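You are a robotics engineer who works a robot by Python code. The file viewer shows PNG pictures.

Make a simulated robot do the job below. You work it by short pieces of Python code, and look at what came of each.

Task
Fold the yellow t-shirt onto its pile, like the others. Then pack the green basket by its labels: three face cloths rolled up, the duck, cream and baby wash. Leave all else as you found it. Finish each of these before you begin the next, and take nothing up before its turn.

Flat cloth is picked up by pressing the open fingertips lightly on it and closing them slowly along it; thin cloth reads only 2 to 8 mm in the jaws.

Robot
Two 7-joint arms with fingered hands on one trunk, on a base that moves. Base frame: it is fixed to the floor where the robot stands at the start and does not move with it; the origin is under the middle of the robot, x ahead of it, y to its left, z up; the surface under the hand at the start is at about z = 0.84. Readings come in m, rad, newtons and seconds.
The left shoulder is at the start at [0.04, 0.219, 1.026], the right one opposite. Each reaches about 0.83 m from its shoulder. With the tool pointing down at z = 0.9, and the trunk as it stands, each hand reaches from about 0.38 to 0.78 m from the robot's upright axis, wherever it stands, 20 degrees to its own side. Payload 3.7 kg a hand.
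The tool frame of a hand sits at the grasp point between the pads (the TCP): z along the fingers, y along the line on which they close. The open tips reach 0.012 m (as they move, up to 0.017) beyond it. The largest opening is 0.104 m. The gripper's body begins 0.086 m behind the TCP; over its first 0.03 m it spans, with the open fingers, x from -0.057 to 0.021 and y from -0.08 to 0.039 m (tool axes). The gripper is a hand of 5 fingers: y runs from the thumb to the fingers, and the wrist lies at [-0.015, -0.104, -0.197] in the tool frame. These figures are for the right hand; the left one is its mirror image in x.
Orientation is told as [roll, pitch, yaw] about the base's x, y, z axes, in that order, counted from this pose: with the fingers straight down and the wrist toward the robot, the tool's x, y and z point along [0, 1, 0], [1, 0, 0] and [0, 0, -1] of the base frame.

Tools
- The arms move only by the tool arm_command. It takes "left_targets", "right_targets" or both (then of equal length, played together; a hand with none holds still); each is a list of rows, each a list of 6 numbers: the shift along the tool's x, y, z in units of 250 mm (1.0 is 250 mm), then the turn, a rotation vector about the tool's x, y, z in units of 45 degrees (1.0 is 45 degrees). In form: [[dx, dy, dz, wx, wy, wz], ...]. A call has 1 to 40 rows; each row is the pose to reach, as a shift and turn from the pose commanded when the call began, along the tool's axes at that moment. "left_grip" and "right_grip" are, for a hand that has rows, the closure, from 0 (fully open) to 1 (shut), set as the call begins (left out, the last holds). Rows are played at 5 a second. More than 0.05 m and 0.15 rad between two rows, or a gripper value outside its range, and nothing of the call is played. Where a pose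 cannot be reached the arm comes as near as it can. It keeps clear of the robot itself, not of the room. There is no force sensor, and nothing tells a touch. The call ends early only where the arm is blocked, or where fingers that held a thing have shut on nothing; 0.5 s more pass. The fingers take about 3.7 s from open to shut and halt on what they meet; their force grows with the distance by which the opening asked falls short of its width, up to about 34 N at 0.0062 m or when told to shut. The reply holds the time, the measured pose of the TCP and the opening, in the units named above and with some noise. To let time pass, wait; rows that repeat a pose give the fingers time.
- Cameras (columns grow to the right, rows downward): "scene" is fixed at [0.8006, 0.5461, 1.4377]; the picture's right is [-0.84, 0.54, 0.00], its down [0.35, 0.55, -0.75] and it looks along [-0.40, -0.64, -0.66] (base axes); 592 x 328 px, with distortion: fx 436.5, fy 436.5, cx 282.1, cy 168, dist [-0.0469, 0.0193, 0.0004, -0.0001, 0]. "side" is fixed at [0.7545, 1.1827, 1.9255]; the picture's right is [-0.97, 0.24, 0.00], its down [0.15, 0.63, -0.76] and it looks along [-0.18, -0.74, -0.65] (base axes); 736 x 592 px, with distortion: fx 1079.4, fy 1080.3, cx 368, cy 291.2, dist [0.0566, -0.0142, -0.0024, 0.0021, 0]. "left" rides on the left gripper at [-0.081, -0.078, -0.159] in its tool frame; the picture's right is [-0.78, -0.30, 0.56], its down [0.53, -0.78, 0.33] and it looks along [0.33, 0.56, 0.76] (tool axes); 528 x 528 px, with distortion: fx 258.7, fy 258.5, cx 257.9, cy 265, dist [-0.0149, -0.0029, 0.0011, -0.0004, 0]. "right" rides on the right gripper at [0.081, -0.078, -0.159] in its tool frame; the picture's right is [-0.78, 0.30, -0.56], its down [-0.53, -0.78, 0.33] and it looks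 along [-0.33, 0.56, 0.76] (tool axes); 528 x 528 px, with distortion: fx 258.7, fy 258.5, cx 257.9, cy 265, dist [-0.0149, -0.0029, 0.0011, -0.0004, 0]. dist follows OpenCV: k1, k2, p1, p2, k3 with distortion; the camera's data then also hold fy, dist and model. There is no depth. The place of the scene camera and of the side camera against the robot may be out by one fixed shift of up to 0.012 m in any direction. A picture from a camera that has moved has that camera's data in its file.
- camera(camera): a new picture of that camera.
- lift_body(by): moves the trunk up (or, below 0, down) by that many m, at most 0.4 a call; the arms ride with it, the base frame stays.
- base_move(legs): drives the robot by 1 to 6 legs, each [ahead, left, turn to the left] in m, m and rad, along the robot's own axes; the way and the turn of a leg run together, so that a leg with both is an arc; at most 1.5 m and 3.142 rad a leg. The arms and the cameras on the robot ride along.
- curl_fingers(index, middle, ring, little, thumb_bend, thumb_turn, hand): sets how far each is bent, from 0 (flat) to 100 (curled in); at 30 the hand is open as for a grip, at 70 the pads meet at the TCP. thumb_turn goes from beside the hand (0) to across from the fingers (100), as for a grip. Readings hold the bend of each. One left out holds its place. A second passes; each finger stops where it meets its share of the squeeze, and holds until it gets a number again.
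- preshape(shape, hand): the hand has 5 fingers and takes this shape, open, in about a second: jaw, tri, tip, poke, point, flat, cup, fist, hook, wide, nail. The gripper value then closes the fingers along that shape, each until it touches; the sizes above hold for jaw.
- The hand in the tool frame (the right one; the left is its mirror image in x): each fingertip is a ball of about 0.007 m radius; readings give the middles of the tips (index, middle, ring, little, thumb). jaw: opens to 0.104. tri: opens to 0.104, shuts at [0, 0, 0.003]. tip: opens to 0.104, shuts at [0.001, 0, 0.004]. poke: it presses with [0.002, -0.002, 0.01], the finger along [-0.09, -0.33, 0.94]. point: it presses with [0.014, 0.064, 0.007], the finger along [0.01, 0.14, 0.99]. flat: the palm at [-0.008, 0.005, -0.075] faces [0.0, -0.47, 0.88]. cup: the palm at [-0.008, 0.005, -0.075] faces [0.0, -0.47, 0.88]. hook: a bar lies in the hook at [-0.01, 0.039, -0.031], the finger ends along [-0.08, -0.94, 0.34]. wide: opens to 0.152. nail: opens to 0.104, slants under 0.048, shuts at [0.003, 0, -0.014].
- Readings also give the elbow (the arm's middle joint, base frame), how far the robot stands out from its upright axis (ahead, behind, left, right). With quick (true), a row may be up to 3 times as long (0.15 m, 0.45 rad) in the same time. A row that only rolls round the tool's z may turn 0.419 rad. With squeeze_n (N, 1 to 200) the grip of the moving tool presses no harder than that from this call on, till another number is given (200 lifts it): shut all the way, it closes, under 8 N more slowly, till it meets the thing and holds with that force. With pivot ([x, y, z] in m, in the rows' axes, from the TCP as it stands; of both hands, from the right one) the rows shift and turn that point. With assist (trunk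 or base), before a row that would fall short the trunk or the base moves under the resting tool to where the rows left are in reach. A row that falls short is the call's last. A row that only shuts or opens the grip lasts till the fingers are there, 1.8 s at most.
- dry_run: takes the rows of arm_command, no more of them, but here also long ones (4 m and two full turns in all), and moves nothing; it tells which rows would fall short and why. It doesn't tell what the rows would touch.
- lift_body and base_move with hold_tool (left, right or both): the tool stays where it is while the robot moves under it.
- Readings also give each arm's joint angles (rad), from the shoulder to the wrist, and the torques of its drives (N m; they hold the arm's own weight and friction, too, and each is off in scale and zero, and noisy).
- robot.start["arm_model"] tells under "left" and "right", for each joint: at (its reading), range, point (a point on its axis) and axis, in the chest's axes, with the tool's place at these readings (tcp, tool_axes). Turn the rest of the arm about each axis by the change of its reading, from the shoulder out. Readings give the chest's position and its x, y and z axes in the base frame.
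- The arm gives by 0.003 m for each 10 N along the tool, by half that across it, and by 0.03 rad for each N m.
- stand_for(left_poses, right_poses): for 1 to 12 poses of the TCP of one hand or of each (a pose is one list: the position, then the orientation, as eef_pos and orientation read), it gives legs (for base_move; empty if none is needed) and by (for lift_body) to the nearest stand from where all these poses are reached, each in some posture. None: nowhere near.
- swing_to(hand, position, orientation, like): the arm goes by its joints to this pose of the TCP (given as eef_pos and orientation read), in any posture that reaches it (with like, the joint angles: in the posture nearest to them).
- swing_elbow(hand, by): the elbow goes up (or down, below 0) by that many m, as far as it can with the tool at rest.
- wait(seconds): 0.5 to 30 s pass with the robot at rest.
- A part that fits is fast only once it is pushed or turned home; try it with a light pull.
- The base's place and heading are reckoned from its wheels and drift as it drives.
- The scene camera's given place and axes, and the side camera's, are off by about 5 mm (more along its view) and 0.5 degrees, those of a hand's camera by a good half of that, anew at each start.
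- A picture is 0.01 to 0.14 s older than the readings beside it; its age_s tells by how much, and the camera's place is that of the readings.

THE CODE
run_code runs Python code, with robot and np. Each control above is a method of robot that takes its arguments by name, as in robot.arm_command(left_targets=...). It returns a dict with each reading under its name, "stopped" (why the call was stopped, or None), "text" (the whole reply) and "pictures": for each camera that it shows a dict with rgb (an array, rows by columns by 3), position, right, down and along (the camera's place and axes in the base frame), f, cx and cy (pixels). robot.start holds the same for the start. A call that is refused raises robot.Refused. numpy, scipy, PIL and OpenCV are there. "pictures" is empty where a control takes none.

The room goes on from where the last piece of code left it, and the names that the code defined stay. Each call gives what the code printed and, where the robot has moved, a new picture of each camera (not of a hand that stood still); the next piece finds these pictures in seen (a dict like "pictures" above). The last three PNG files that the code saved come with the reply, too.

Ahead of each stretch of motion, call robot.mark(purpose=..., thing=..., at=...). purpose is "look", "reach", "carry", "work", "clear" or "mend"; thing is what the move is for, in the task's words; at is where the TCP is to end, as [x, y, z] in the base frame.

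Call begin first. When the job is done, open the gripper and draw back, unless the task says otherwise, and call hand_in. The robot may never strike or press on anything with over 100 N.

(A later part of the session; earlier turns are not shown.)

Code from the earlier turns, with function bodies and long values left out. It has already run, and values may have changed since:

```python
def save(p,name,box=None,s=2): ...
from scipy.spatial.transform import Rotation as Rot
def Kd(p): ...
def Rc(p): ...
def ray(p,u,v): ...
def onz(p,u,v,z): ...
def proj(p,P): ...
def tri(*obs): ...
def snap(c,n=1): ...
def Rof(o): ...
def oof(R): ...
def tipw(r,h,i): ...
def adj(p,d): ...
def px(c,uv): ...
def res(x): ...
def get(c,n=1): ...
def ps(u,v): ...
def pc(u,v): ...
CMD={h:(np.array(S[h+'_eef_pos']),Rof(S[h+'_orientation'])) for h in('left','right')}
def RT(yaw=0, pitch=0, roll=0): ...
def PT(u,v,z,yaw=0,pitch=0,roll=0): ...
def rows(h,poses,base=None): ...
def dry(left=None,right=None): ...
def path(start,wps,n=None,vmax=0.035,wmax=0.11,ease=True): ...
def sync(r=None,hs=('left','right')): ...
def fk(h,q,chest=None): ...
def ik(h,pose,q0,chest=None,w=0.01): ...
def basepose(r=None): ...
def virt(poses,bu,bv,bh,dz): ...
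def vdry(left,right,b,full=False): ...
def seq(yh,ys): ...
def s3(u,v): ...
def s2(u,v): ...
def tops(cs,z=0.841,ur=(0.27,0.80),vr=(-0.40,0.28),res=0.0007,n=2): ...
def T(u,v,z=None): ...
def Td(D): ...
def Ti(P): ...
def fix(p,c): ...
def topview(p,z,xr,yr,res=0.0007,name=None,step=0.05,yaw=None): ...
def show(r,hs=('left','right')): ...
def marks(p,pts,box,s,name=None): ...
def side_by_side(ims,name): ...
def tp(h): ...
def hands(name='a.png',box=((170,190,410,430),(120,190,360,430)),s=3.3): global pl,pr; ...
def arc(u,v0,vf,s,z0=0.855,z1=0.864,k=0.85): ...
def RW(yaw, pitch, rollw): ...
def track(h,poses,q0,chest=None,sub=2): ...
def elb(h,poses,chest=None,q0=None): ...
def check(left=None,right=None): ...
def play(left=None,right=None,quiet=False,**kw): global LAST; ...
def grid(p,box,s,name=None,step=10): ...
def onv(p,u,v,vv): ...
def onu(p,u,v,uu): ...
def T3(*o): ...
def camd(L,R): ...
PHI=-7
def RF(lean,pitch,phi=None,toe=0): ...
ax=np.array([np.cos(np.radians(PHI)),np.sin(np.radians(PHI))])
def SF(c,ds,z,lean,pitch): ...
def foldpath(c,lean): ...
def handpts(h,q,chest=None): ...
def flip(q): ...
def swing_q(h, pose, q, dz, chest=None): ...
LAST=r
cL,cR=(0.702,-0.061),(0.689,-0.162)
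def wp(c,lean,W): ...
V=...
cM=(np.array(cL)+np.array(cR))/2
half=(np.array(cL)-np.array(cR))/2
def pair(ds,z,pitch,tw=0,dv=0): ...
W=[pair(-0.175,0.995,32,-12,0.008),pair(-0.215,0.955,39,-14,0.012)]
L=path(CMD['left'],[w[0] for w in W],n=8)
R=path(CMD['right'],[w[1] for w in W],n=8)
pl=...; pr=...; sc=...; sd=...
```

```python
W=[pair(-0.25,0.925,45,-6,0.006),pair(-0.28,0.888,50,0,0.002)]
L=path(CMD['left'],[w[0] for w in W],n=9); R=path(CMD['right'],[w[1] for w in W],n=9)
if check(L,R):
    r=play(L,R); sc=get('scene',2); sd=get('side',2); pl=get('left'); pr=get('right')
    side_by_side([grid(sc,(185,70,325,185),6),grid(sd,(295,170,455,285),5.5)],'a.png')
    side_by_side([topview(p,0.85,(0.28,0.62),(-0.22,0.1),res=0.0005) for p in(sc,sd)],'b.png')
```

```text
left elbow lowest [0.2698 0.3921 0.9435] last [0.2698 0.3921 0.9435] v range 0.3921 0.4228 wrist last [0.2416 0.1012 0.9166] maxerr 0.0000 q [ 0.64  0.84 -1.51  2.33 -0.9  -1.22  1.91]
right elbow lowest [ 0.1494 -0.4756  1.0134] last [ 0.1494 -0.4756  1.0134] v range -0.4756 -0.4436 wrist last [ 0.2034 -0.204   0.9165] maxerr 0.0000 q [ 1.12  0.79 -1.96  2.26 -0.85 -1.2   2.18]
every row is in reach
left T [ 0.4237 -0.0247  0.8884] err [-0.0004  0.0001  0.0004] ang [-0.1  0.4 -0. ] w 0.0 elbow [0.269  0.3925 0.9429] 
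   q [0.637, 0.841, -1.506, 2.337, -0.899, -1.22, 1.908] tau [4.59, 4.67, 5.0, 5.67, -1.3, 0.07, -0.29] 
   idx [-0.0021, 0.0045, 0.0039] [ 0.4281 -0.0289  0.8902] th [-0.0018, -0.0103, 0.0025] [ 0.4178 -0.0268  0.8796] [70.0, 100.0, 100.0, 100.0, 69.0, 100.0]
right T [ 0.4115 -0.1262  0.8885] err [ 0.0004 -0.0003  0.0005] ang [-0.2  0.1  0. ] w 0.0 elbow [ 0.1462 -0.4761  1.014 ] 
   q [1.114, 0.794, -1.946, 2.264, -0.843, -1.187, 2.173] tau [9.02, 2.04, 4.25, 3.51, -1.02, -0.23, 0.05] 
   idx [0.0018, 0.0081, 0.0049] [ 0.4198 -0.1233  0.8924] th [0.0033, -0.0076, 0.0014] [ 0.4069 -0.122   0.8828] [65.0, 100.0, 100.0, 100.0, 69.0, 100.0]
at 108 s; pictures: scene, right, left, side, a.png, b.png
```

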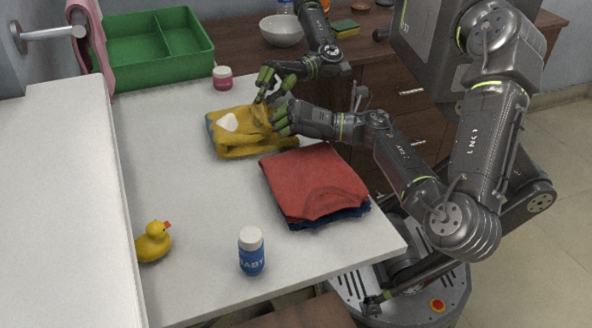

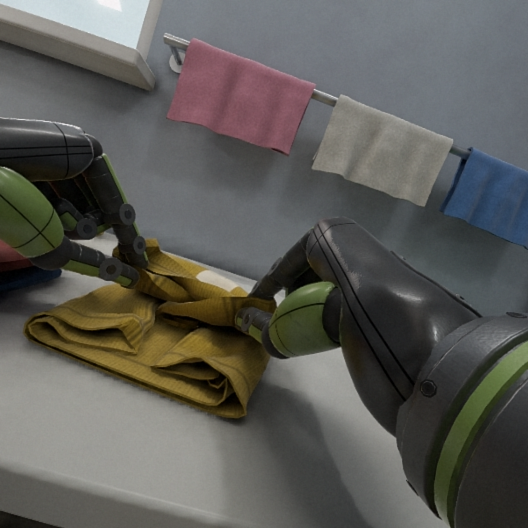

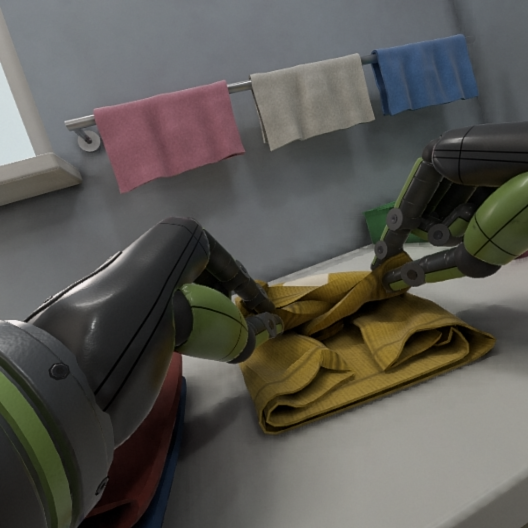

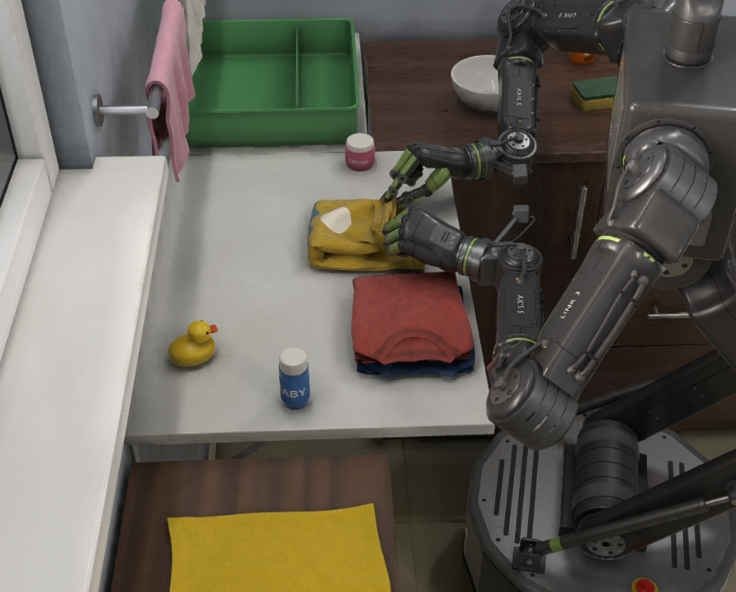

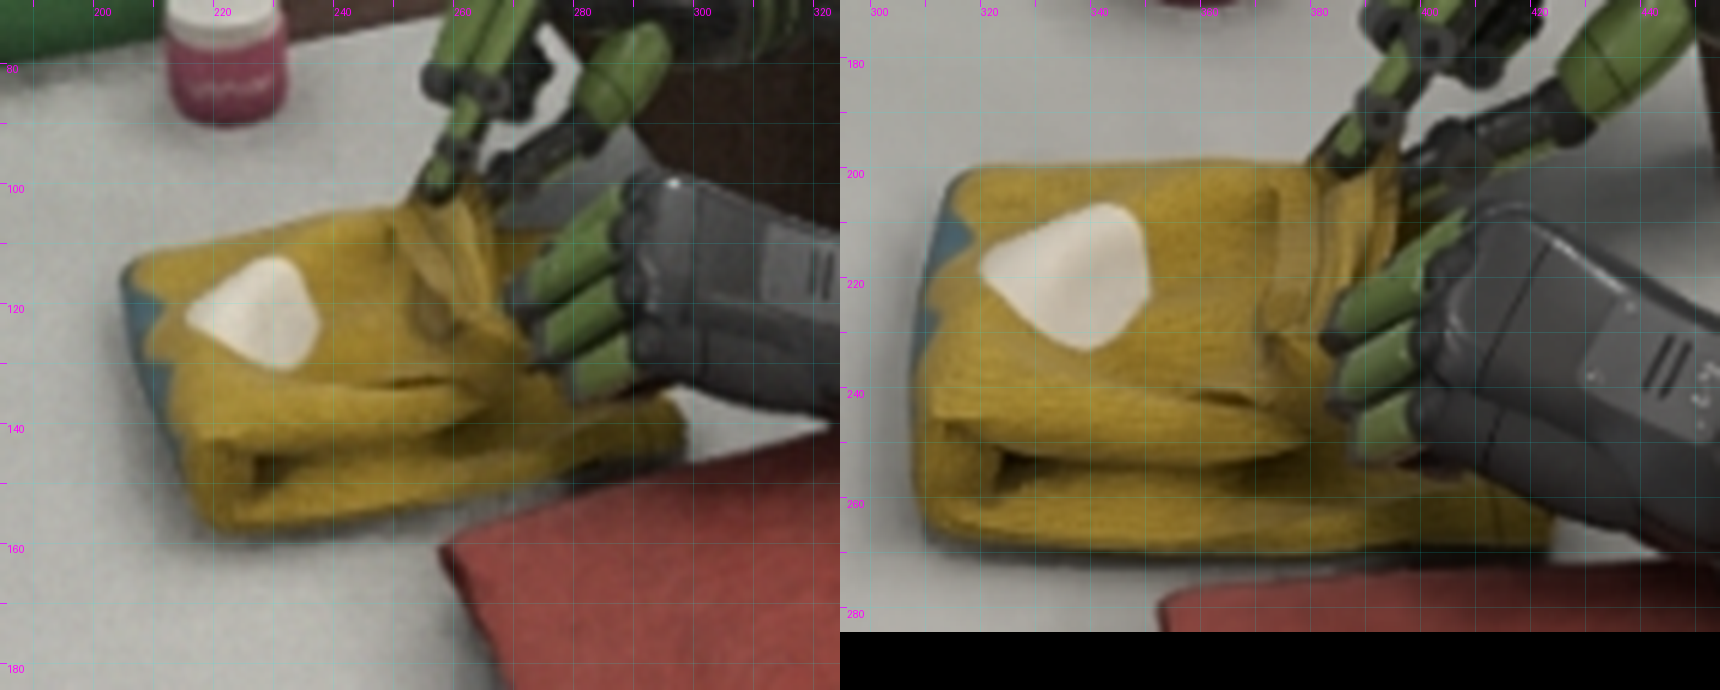

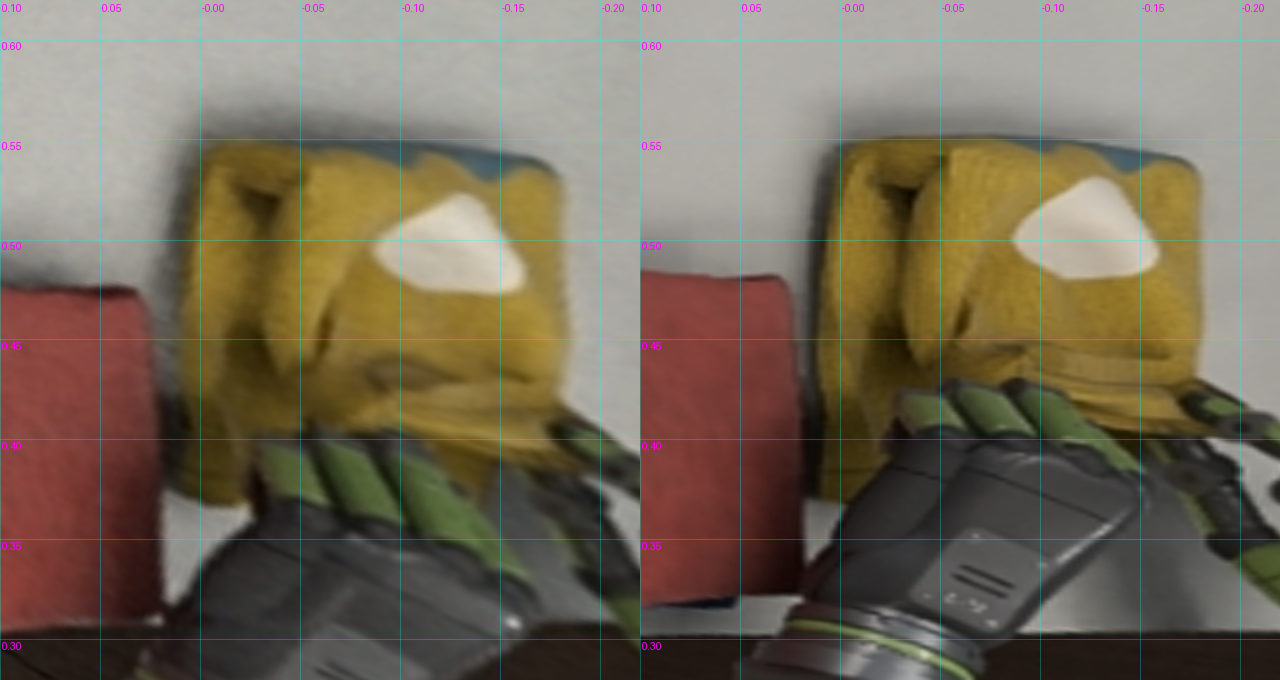

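```python
W=[pair(-0.291,0.885,50,0,0.004)]
r=play(path(CMD['left'],[w[0] for w in W],n=3),path(CMD['right'],[w[1] for w in W],n=3),quiet=True)
robot.mark(purpose='clear',thing='yellow t-shirt, shoulders',at=list(T(0.40,-0.02,0.92)))
W=[pair(-0.293,0.888,48,0,0.004),pair(-0.308,0.897,42,0,0.004),pair(-0.305,0.925,30,0,0.004)]
L=[CMD['left']]*2+path(CMD['left'],[w[0] for w in W],n=9); R=[CMD['right']]*2+path(CMD['right'],[w[1] for w in W],n=9)
if check(L,R):
    r=play(L,R,left_grip=0.75,right_grip=0.75); sc=get('scene',2); sd=get('side',2); hands(box=((150,200,500,470),(20,200,370,470)),s=2.3)
    side_by_side([grid(sc,(185,70,325,185),6),grid(sd,(295,170,455,285),5.5)],'b.png')
```

```text
left elbow lowest [0.2624 0.3949 0.9415] last [0.2959 0.3883 0.9726] v range 0.3883 0.3956 wrist last [0.2529 0.1003 1.0088] maxerr 0.0268 q [ 0.8   0.85 -1.35  2.51 -0.22 -1.4   1.73]
right elbow lowest [ 0.1466 -0.4744  1.0084] last [ 0.1577 -0.4875  1.0692] v range -0.4875 -0.4744 wrist last [ 0.2001 -0.2016  1.019 ] maxerr 0.0000 q [ 1.35  0.83 -1.85  2.48 -0.15 -1.19  2.03]
left hand would fall short: row 8, 9, 10, 11, 12 (row 8: joint 4 at its end (1 is at the shoulder); short by 0.007 m and 0.052 rad; the last pose is in reach with the trunk moved by 0.05 m; with assist the robot looks for a place from which the rows are in reach)
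at 114 s; pictures: scene, right, left, side
```

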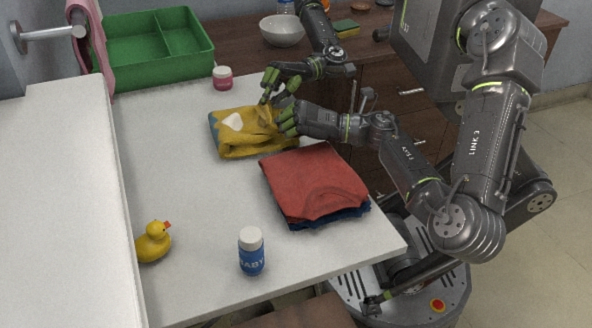

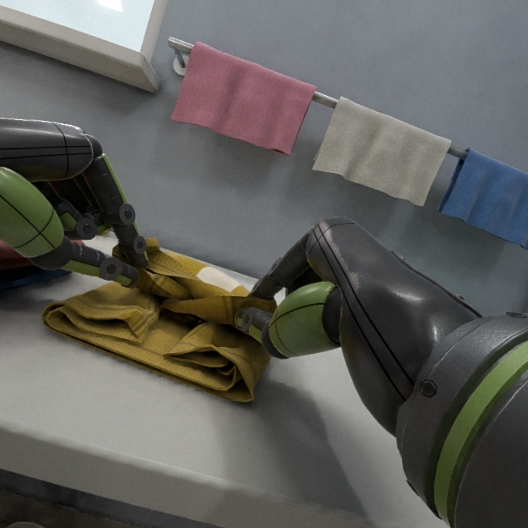

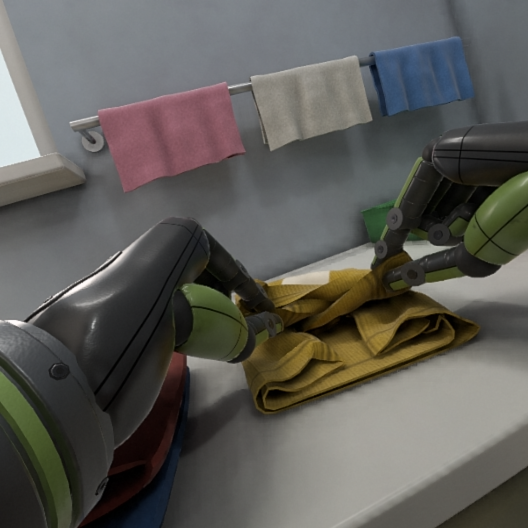

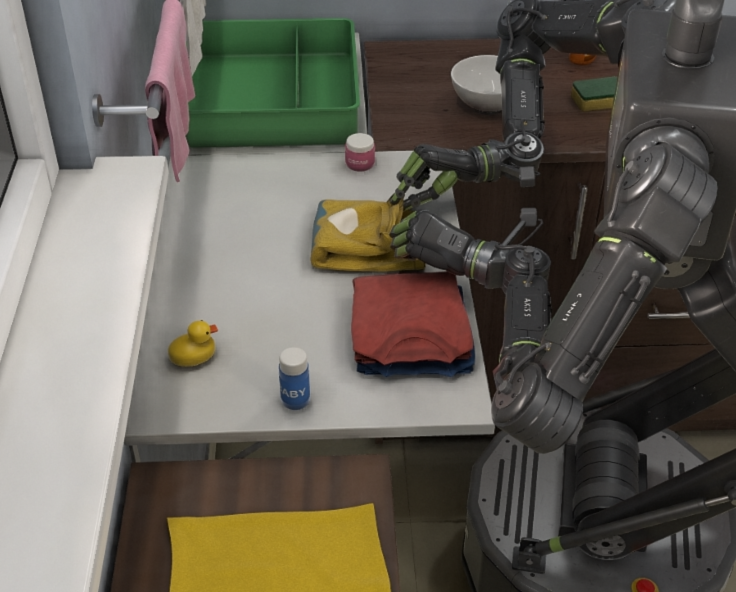

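```python
def pair2(ds,z,pitch,lean,spread=0):
    c=cM+ax*ds+[0,0.004]; hh=half*(1+spread)
    return (T(*(c+hh),z),RF(-lean,pitch)),(T(*(c-hh),z),RF(lean,pitch))
W=[pair2(-0.293,0.887,47,26),pair2(-0.303,0.893,38,23),pair2(-0.295,0.92,18,22)]
L=[CMD['left']]*2+path(CMD['left'],[w[0] for w in W],n=9); R=[CMD['right']]*2+path(CMD['right'],[w[1] for w in W],n=9)
print(camd(L,R))
if check(L,R):
    r=play(L,R,left_grip=0.75,right_grip=0.75); sc=get('scene',2); sd=get('side',2); hands(box=((150,200,500,470),(20,200,370,470)),s=2.3)
    side_by_side([grid(sc,(185,70,325,185),6),grid(sd,(295,170,455,285),5.5)],'b.png')
```

```text
[0.1  0.1  0.1  0.09 0.08 0.08 0.08 0.07 0.07 0.07 0.07]
left elbow lowest [0.2624 0.3949 0.9415] last [0.3199 0.363  0.9791] v range 0.363 0.3949 wrist last [0.2678 0.0846 1.0559] maxerr 0.0094 q [ 0.89  0.77 -1.21  2.51  0.19 -1.54  1.63]
right elbow lowest [ 0.1466 -0.4744  1.0084] last [ 0.1794 -0.4765  1.0933] v range -0.4767 -0.4741 wrist last [ 0.2325 -0.1903  1.0562] maxerr 0.0000 q [ 1.46  0.76 -1.76  2.42  0.29 -1.21  1.91]
left hand would fall short: row 7, 8, 9, 10, 11, 12 (row 7: joint 4 at its end (1 is at the shoulder); short by 0.003 m and 0.035 rad; the last pose is in reach with the trunk moved by 0.05 m; with assist the robot looks for a place from which the rows are in reach)
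at 118 s; pictures: scene, side
```

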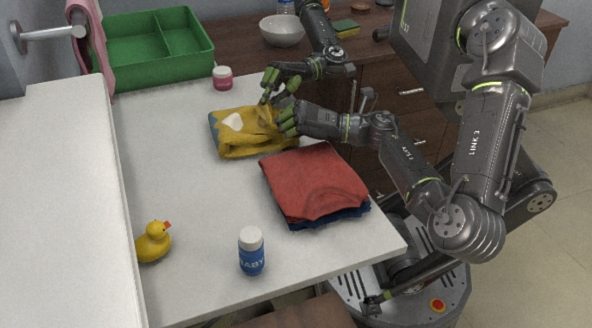

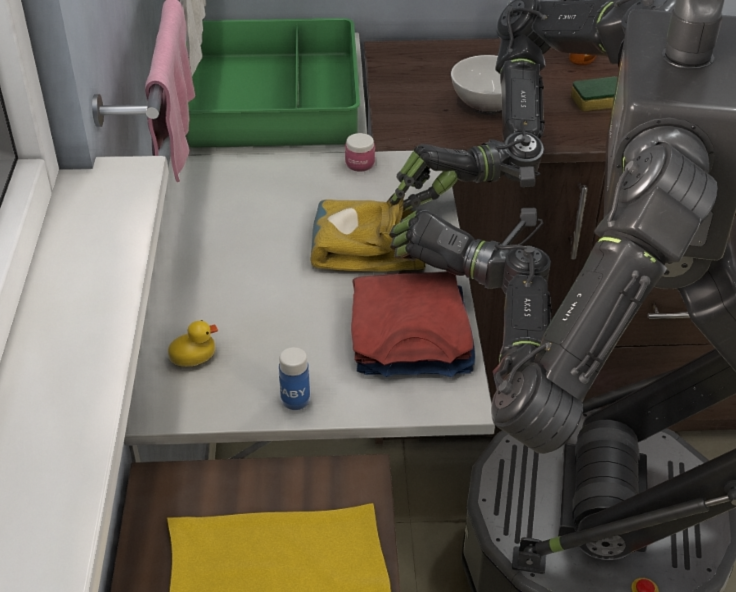

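```python
W=[pair2(-0.293,0.887,50,27),pair2(-0.306,0.889,49,27)]
L=[CMD['left']]*2+path(CMD['left'],[w[0] for w in W],n=4); R=[CMD['right']]*2+path(CMD['right'],[w[1] for w in W],n=4)
def lift(by,**kw):
    global LAST
    r=robot.lift_body(by=by,**kw); LAST=r
    ht=kw.get('hold_tool'); sync(r,[h for h in('left','right') if ht not in(h,'both')])
    if r.get('stopped'): print('STOPPED',r['stopped'])
    print('chest',r['chest position'],r['trunk travel left (down, up)']); return r
if check(L,R):
    r=play(L,R,left_grip=0.75,right_grip=0.75,quiet=True)
    r=lift(0.05); show(r)
    sc=get('scene',2); sd=get('side',2); hands(box=((150,200,500,470),(20,200,370,470)),s=2.3)
    side_by_side([grid(sc,(185,70,325,185),6),grid(sd,(295,170,455,285),5.5)],'b.png')
```

```text
left elbow lowest [0.259  0.396  0.9395] last [0.259  0.396  0.9395] v range 0.3949 0.396 wrist last [0.2163 0.1063 0.921 ] maxerr 0.0000 q [ 0.59  0.85 -1.53  2.4  -0.94 -1.26  1.88]
right elbow lowest [ 0.1426 -0.4768  1.0081] last [ 0.1426 -0.4768  1.0081] v range -0.4768 -0.4744 wrist last [ 0.1782 -0.1989  0.9209] maxerr 0.0000 q [ 1.09  0.79 -1.98  2.33 -0.86 -1.25  2.14]
every row is in reach
chest [0.0013, -0.0003, 1.1735] [-0.411, 0.06]
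left T [ 0.3983 -0.0192  0.9387] err [0. 0. 0.] ang [0. 0. 0.] w 0.0281 elbow [0.2611 0.3962 0.9891] 
   q [0.597, 0.85, -1.541, 2.4, -0.942, -1.272, 1.874] tau [4.13, 3.7, 4.87, 5.9, -1.39, -0.06, -0.3] 
   idx [0.0005, 0.0201, 0.0043] [ 0.4143 -0.0227  0.9512] th [-0.0004, -0.0214, 0.0028] [ 0.3859 -0.0193  0.921 ] [59.0, 93.0, 95.0, 96.0, 59.0, 100.0]
right T [ 0.3855 -0.1207  0.9389] err [0. 0. 0.] ang [0. 0. 0.] w 0.0244 elbow [ 0.1424 -0.4777  1.0599] 
   q [1.096, 0.801, -1.983, 2.34, -0.857, -1.251, 2.138] tau [9.28, 2.56, 3.89, 3.93, -1.0, -0.16, 0.03] 
   idx [0.0002, 0.0183, 0.0037] [ 0.4001 -0.1207  0.9505] th [-0.0015, -0.0209, 0.0033] [ 0.3745 -0.1192  0.9208] [60.0, 93.0, 95.0, 96.0, 61.0, 100.0]
at 127 s; pictures: scene, right, left, side, a.png, b.png
```

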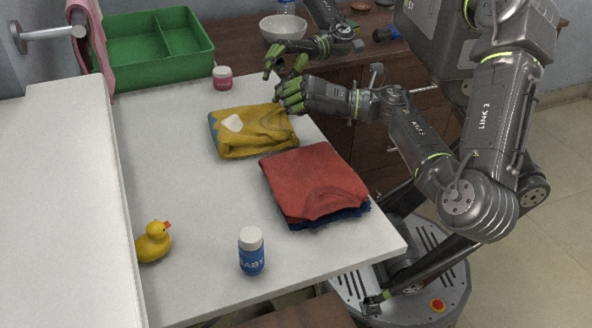

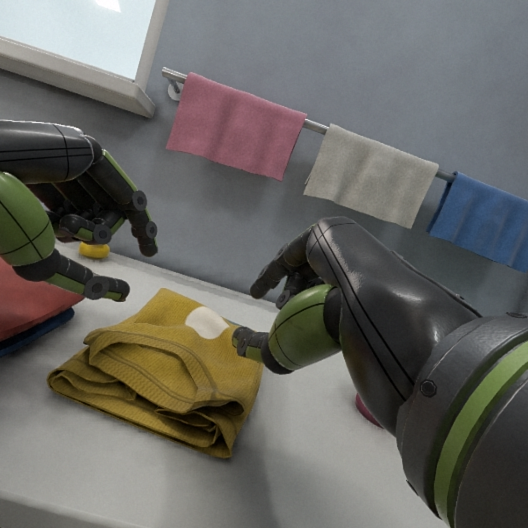

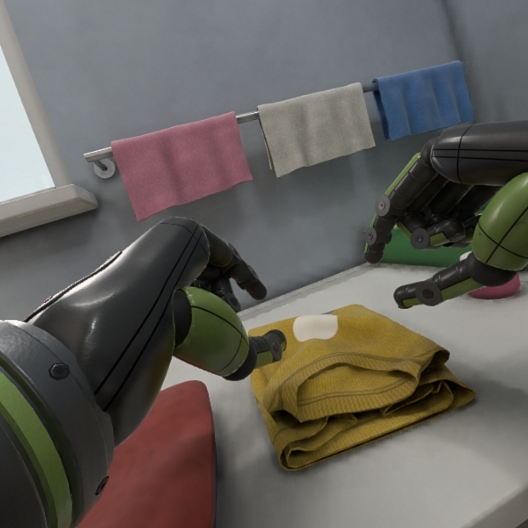

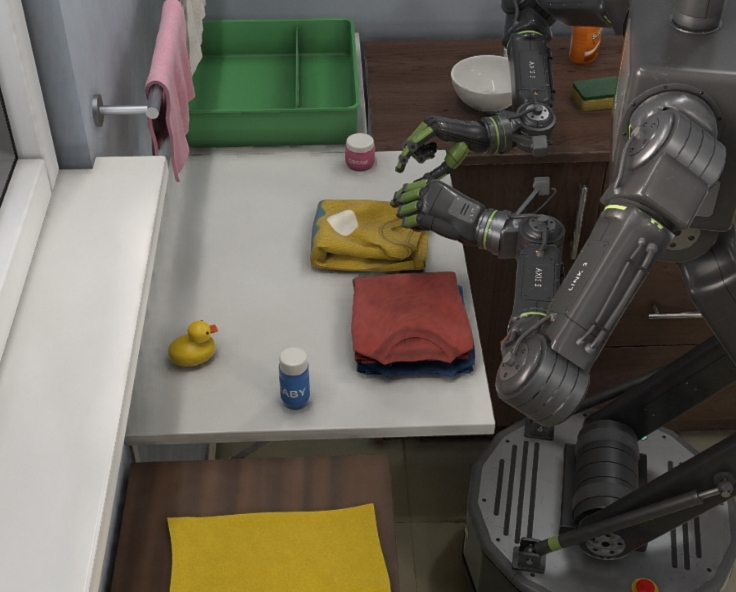

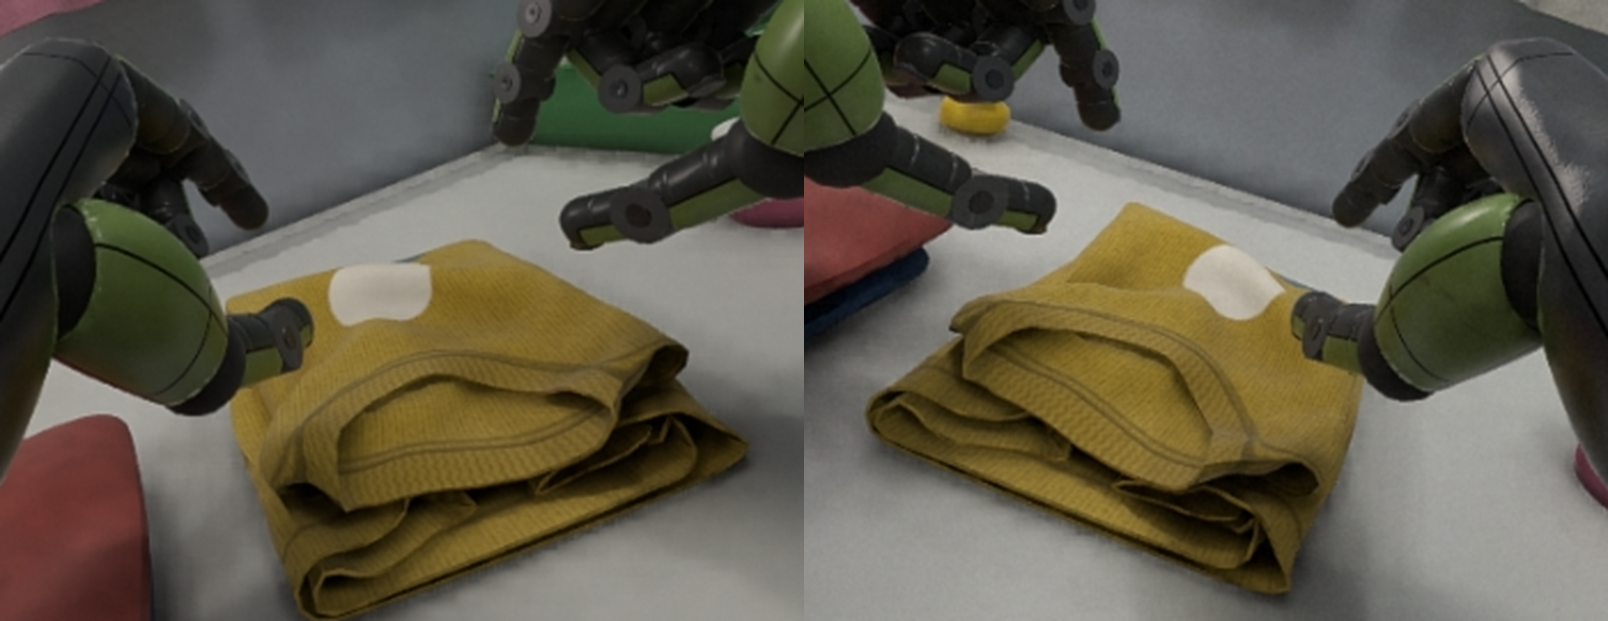

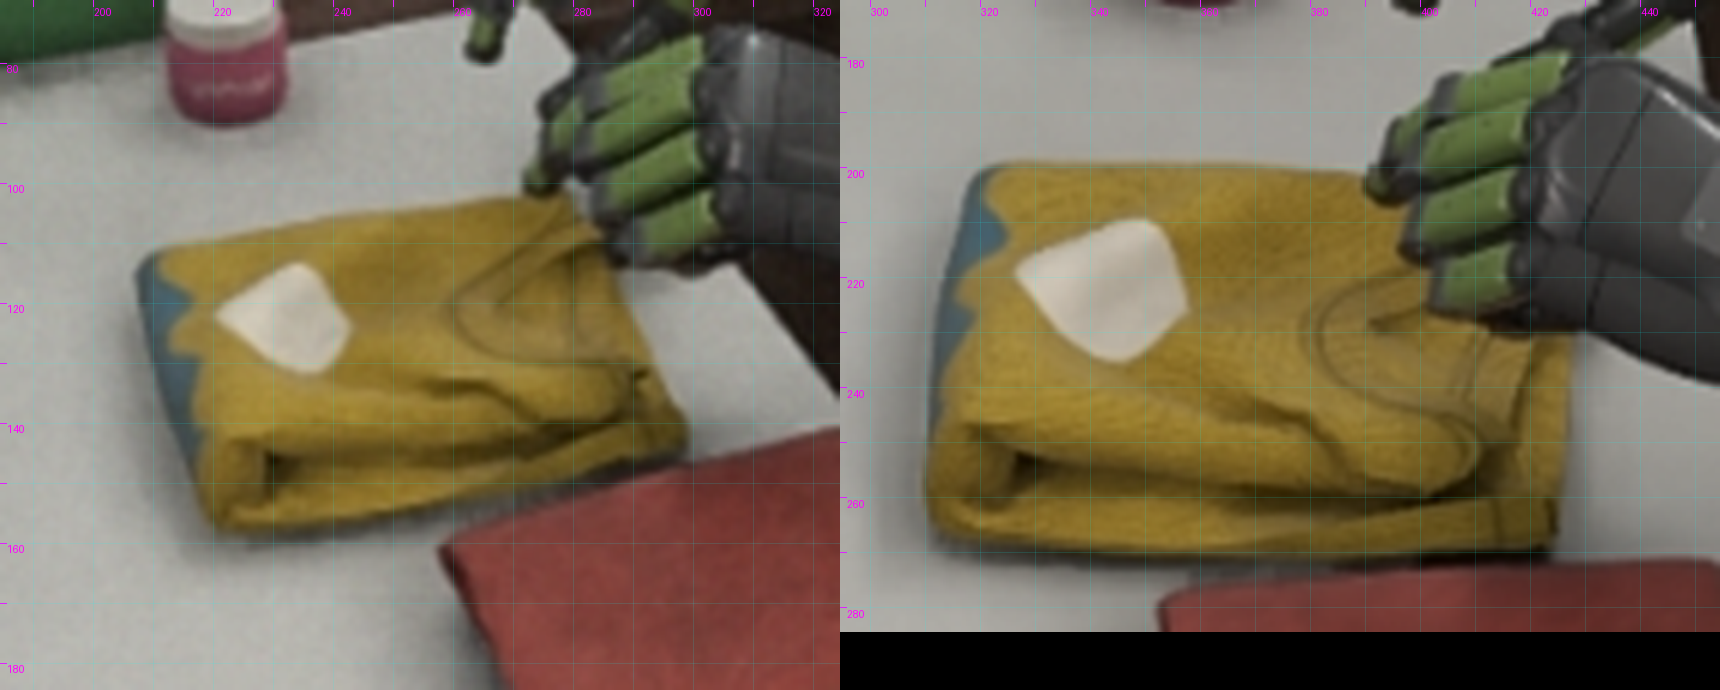

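```python
print('fold L top',T3((sc,218,142),(sd,314,246),(pr,163,289)),'fold R',T3((sc,208,113),(sd,319,201),(pl,358,305)))
robot.mark(purpose='reach',thing='folded yellow t-shirt',at=list(T(0.53,-0.08,0.858)))
R=path(CMD['right'],[PT(0.42,-0.2,0.97,0,30,20),PT(0.47,-0.30,1.0,0,10,10)],n=12)
L=path(CMD['left'],[PT(0.45,-0.025,0.95,-7,28,-18),PT(0.525,-0.075,0.925,-7,-4,0)],n=12)
print(camd(L,R))
if check(L,R):
    r=play(L,R,quiet=True)
    r=robot.preshape(shape='jaw',hand='left'); LAST=r; show(r,['left'])
    V=tops(['side','left'],z=0.85,ur=(0.28,0.62),vr=(-0.22,0.28),res=0.0005)
```

```text
fold L top (array([ 0.5422, -0.015 ,  0.881 ]), [0.0036, 0.0016, 0.0024]) fold R (array([ 0.5325, -0.1655,  0.858 ]), [0.0003, 0.0002, 0.0002])
[0.11 0.12 0.12 0.13 0.14 0.14 0.14 0.14 0.14 0.14 0.15 0.15]
left elbow lowest [0.2688 0.3931 0.9954] last [0.3847 0.2331 1.0675] v range 0.2331 0.3931 wrist last [ 0.4371 -0.0491  1.129 ] maxerr 0.0000 q [ 1.19  0.36 -1.22  1.69  0.67 -1.64  1.24]
right elbow lowest [ 0.1377 -0.487   1.0748] last [ 0.1067 -0.4998  1.2791] v range -0.5234 -0.487 wrist last [ 0.3338 -0.349   1.1705] maxerr 0.0000 q [ 2.18  0.92 -2.37  1.99  1.05 -0.52  1.24]
every row is in reach
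left T [ 0.5254 -0.0754  0.925 ] err [ 0.0004 -0.0004  0.    ] ang [ 0.2  0.1 -0. ] w 0.0966 elbow [0.3852 0.2335 1.0649] 
   q [1.182, 0.356, -1.21, 1.702, 0.667, -1.656, 1.237] tau [9.9, -0.09, 7.21, 2.71, -0.81, 0.22, -0.29] 
   idx [-0.0048, 0.0573, 0.0026] [ 0.5813 -0.0872  0.9182] th [0.0006, -0.0589, 0.0017] [ 0.467  -0.0676  0.9276] [31.0, 33.0, 35.0, 42.0, 33.0, 98.0]
at 132 s; pictures: scene, right, left, side, top_side.png, top_left.png
```

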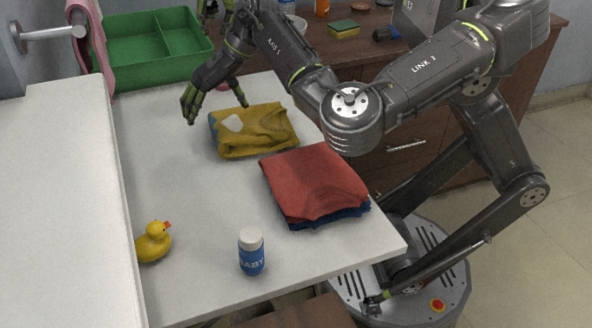

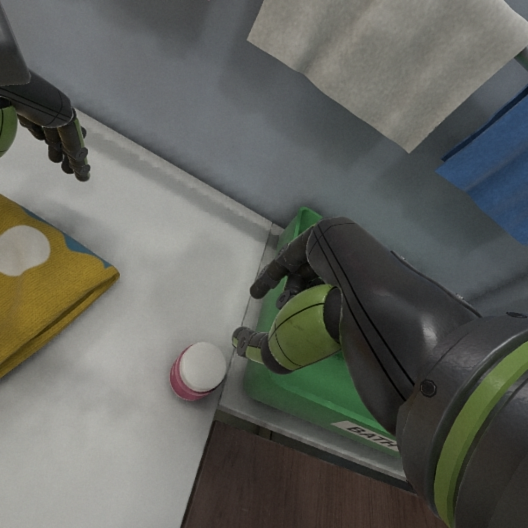

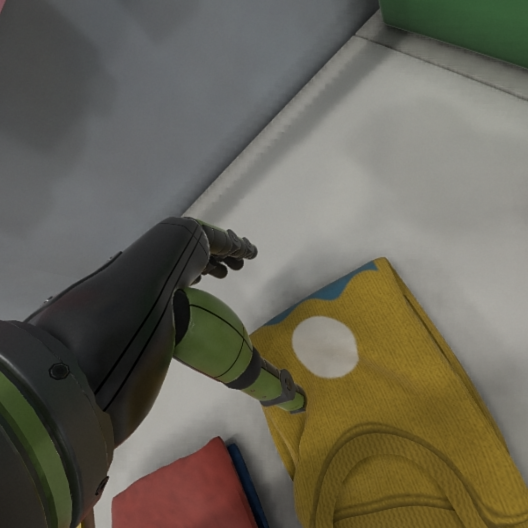

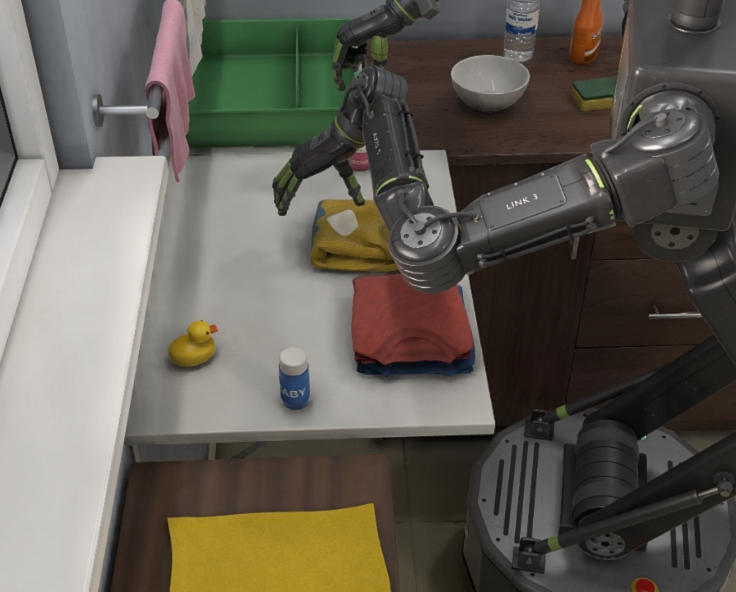

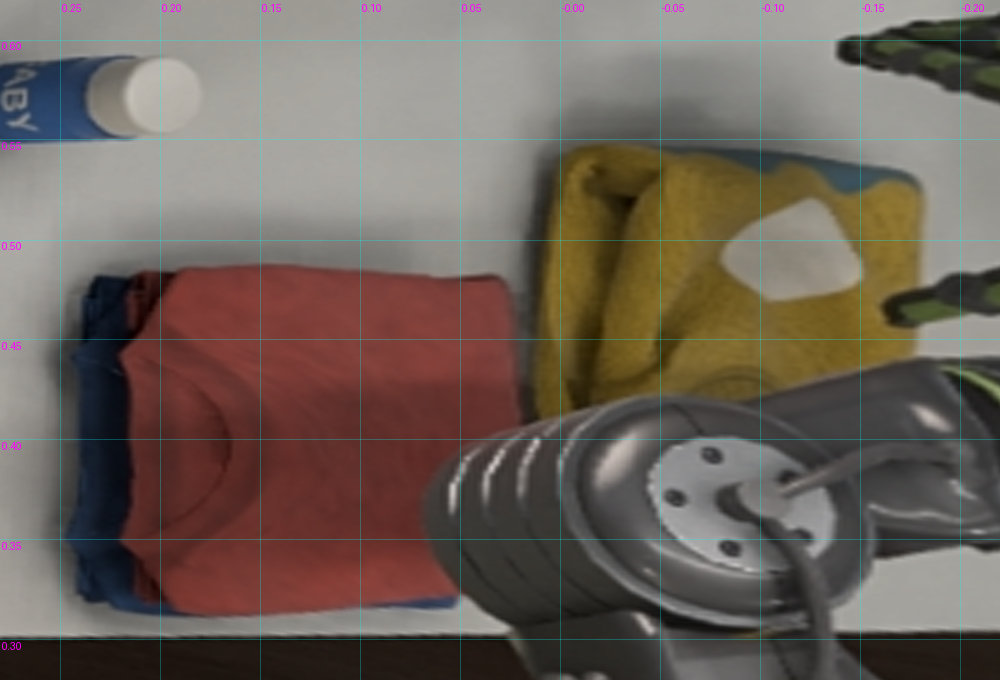

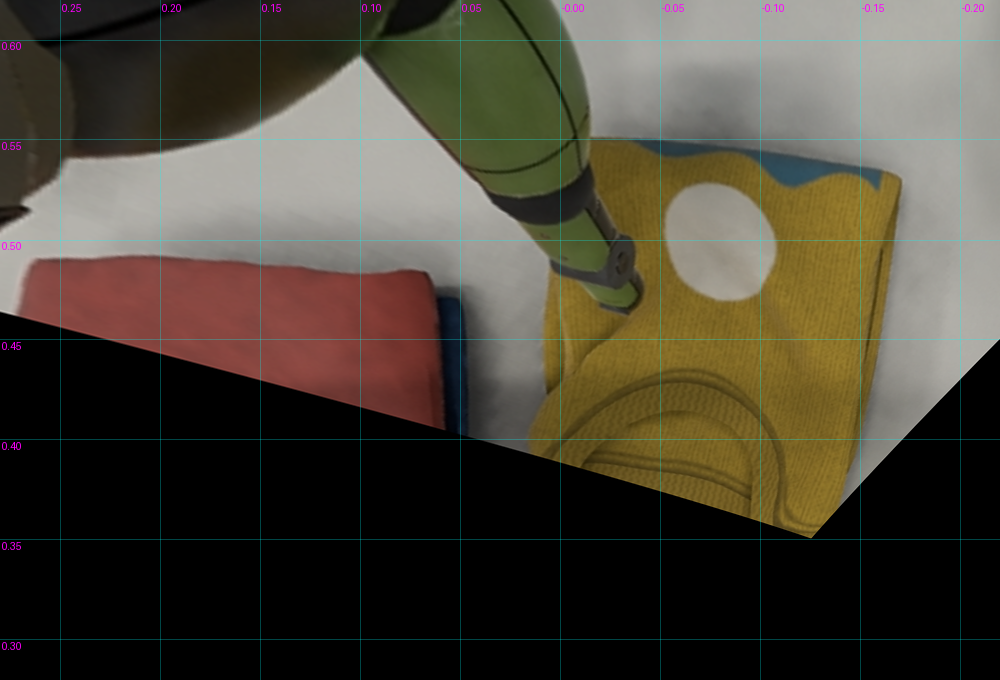

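```python
r=play(path(CMD['left'],[PT(0.529,-0.084,0.895,-7,-7)],n=9),left_grip=0.58)
print(r['left_fingertips'],[Ti(tipw(r,'left',i)) for i in range(5)])
zlow=min(tipw(r,'left',i)[2] for i in range(3)); zc=0.895-(zlow-0.850); print(zc)
r=play(path(CMD['left'],[PT(0.529,-0.084,zc,-7,-7)],n=5))
print([Ti(tipw(r,'left',i)) for i in range(5)])
sc=get('scene',2); sd=get('side',2); pl=get('left')
side_by_side([marks(pl,[],(170,200,420,450),3),marks(sc,[],(175,70,305,180),6.8)],'a.png')
```

```text
left T [ 0.5297 -0.084   0.8947] err [ 0.0007  0.     -0.0003] ang [ 0.3  0.2 -0. ] w 0.0429 elbow [0.3809 0.2227 1.0542] 
   q [1.145, 0.319, -1.22, 1.6, 0.668, -1.602, 1.208] tau [10.1, -0.7, 7.16, 3.2, -0.76, 0.19, -0.27] 
   idx [-0.0057, 0.0288, 0.004] [ 0.5569 -0.093   0.8871] th [-0.0003, -0.0299, 0.0026] [ 0.4999 -0.0806  0.8959] [53.0, 54.0, 53.0, 53.0, 53.0, 100.0]
[[-0.0057, 0.0288, 0.004], [0.0111, 0.0277, 0.0037], [0.0284, 0.0303, -0.0002], [0.043, 0.0317, -0.0118], [-0.0003, -0.0299, 0.0026]] [array([ 0.5569, -0.093 ,  0.8871]), array([ 0.5579, -0.0762,  0.8876]), array([ 0.5631, -0.0594,  0.8912]), array([ 0.5677, -0.0453,  0.9026]), array([ 0.4999, -0.0806,  0.8959])]
0.8579381455957547
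left T [ 0.5295 -0.0837  0.8586] err [0.0005 0.0003 0.0007] ang [ 0.3  0.2 -0. ] w 0.0433 elbow [0.3737 0.2234 1.0369] 
   q [1.086, 0.316, -1.248, 1.566, 0.614, -1.534, 1.213] tau [9.67, -1.0, 6.66, 2.97, -0.71, 0.2, -0.3] 
   idx [-0.0057, 0.0288, 0.004] [ 0.5567 -0.0927  0.851 ] th [-0.0003, -0.0299, 0.0026] [ 0.4997 -0.0803  0.8598] [53.0, 54.0, 53.0, 53.0, 53.0, 100.0]
[array([ 0.5567, -0.0927,  0.851 ]), array([ 0.5577, -0.0759,  0.8515]), array([ 0.5628, -0.0592,  0.8551]), array([ 0.5674, -0.0451,  0.8665]), array([ 0.4997, -0.0803,  0.8598])]
at 135 s; pictures: scene, left, side, a.png
```

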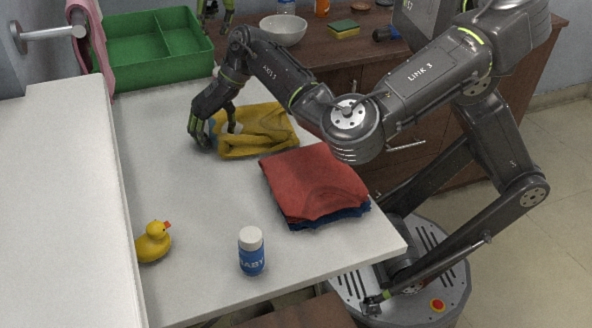

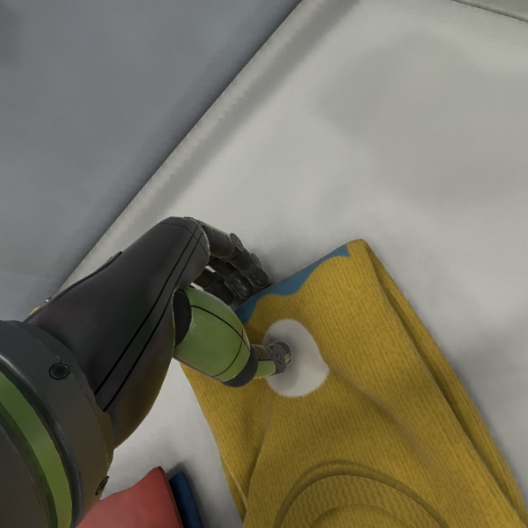

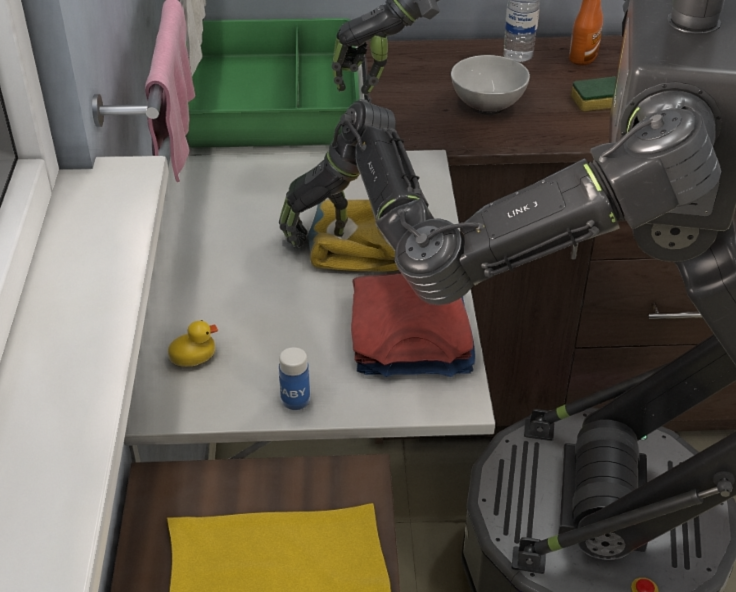

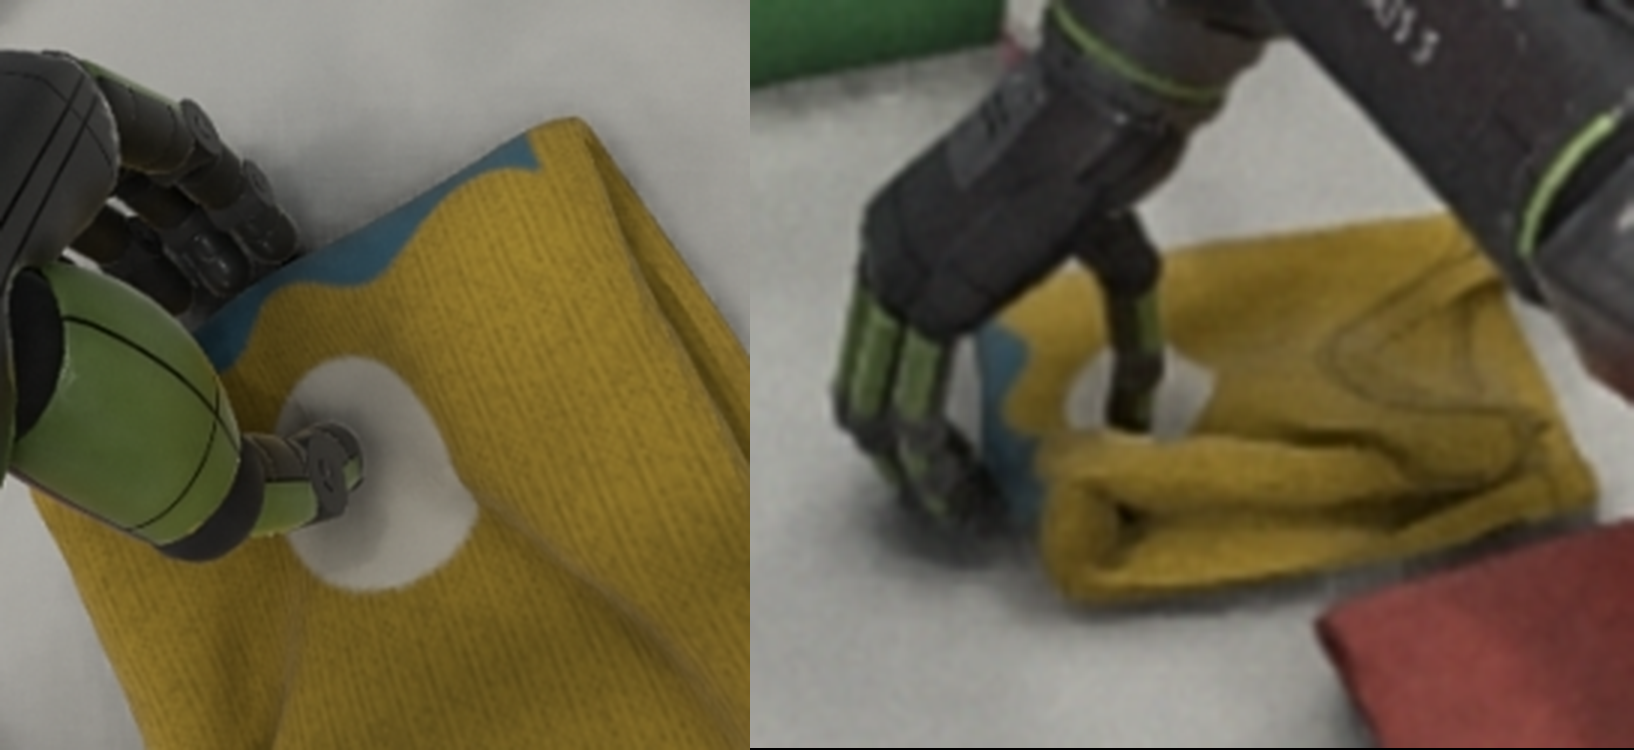

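```python
robot.mark(purpose='carry',thing='folded yellow t-shirt',at=list(T(0.402,0.08,0.895)))
L=[PT(0.529-0.006*min(1,(i+1)/7),-0.084+0.0007*min(1,(i+1)/7),0.8565,-7,-7-8*min(1,(i+1)/7)) for i in range(9)]
r=play(L,left_grip=1.0); print(r['left_fingertips'])
sc=get('scene',2); pl=get('left')
side_by_side([marks(pl,[],(170,200,420,450),3),marks(sc,[],(175,70,305,180),6.8)],'a.png')
```

```text
left T [ 0.5236 -0.084   0.8575] err [ 0.0006 -0.0007  0.001 ] ang [-0.1  0.2 -0.1] w 0.0 elbow [0.3765 0.2135 1.0431] 
   q [1.11, 0.29, -1.22, 1.473, 0.757, -1.557, 1.145] tau [8.85, -0.39, 6.01, 2.96, -0.53, 0.09, -0.28] 
   idx [-0.0047, 0.0033, 0.0038] [ 0.5252 -0.0889  0.853 ] th [0.0017, -0.0113, 0.004] [ 0.512  -0.0808  0.8566] [68.0, 71.0, 71.0, 72.0, 70.0, 100.0]
[[-0.0047, 0.0033, 0.0038], [0.0129, 0.0024, 0.0033], [0.0282, 0.0002, 0.0007], [0.0433, 0.001, -0.0118], [0.0017, -0.0113, 0.004]]
at 138 s; pictures: scene, left, side, a.png
```

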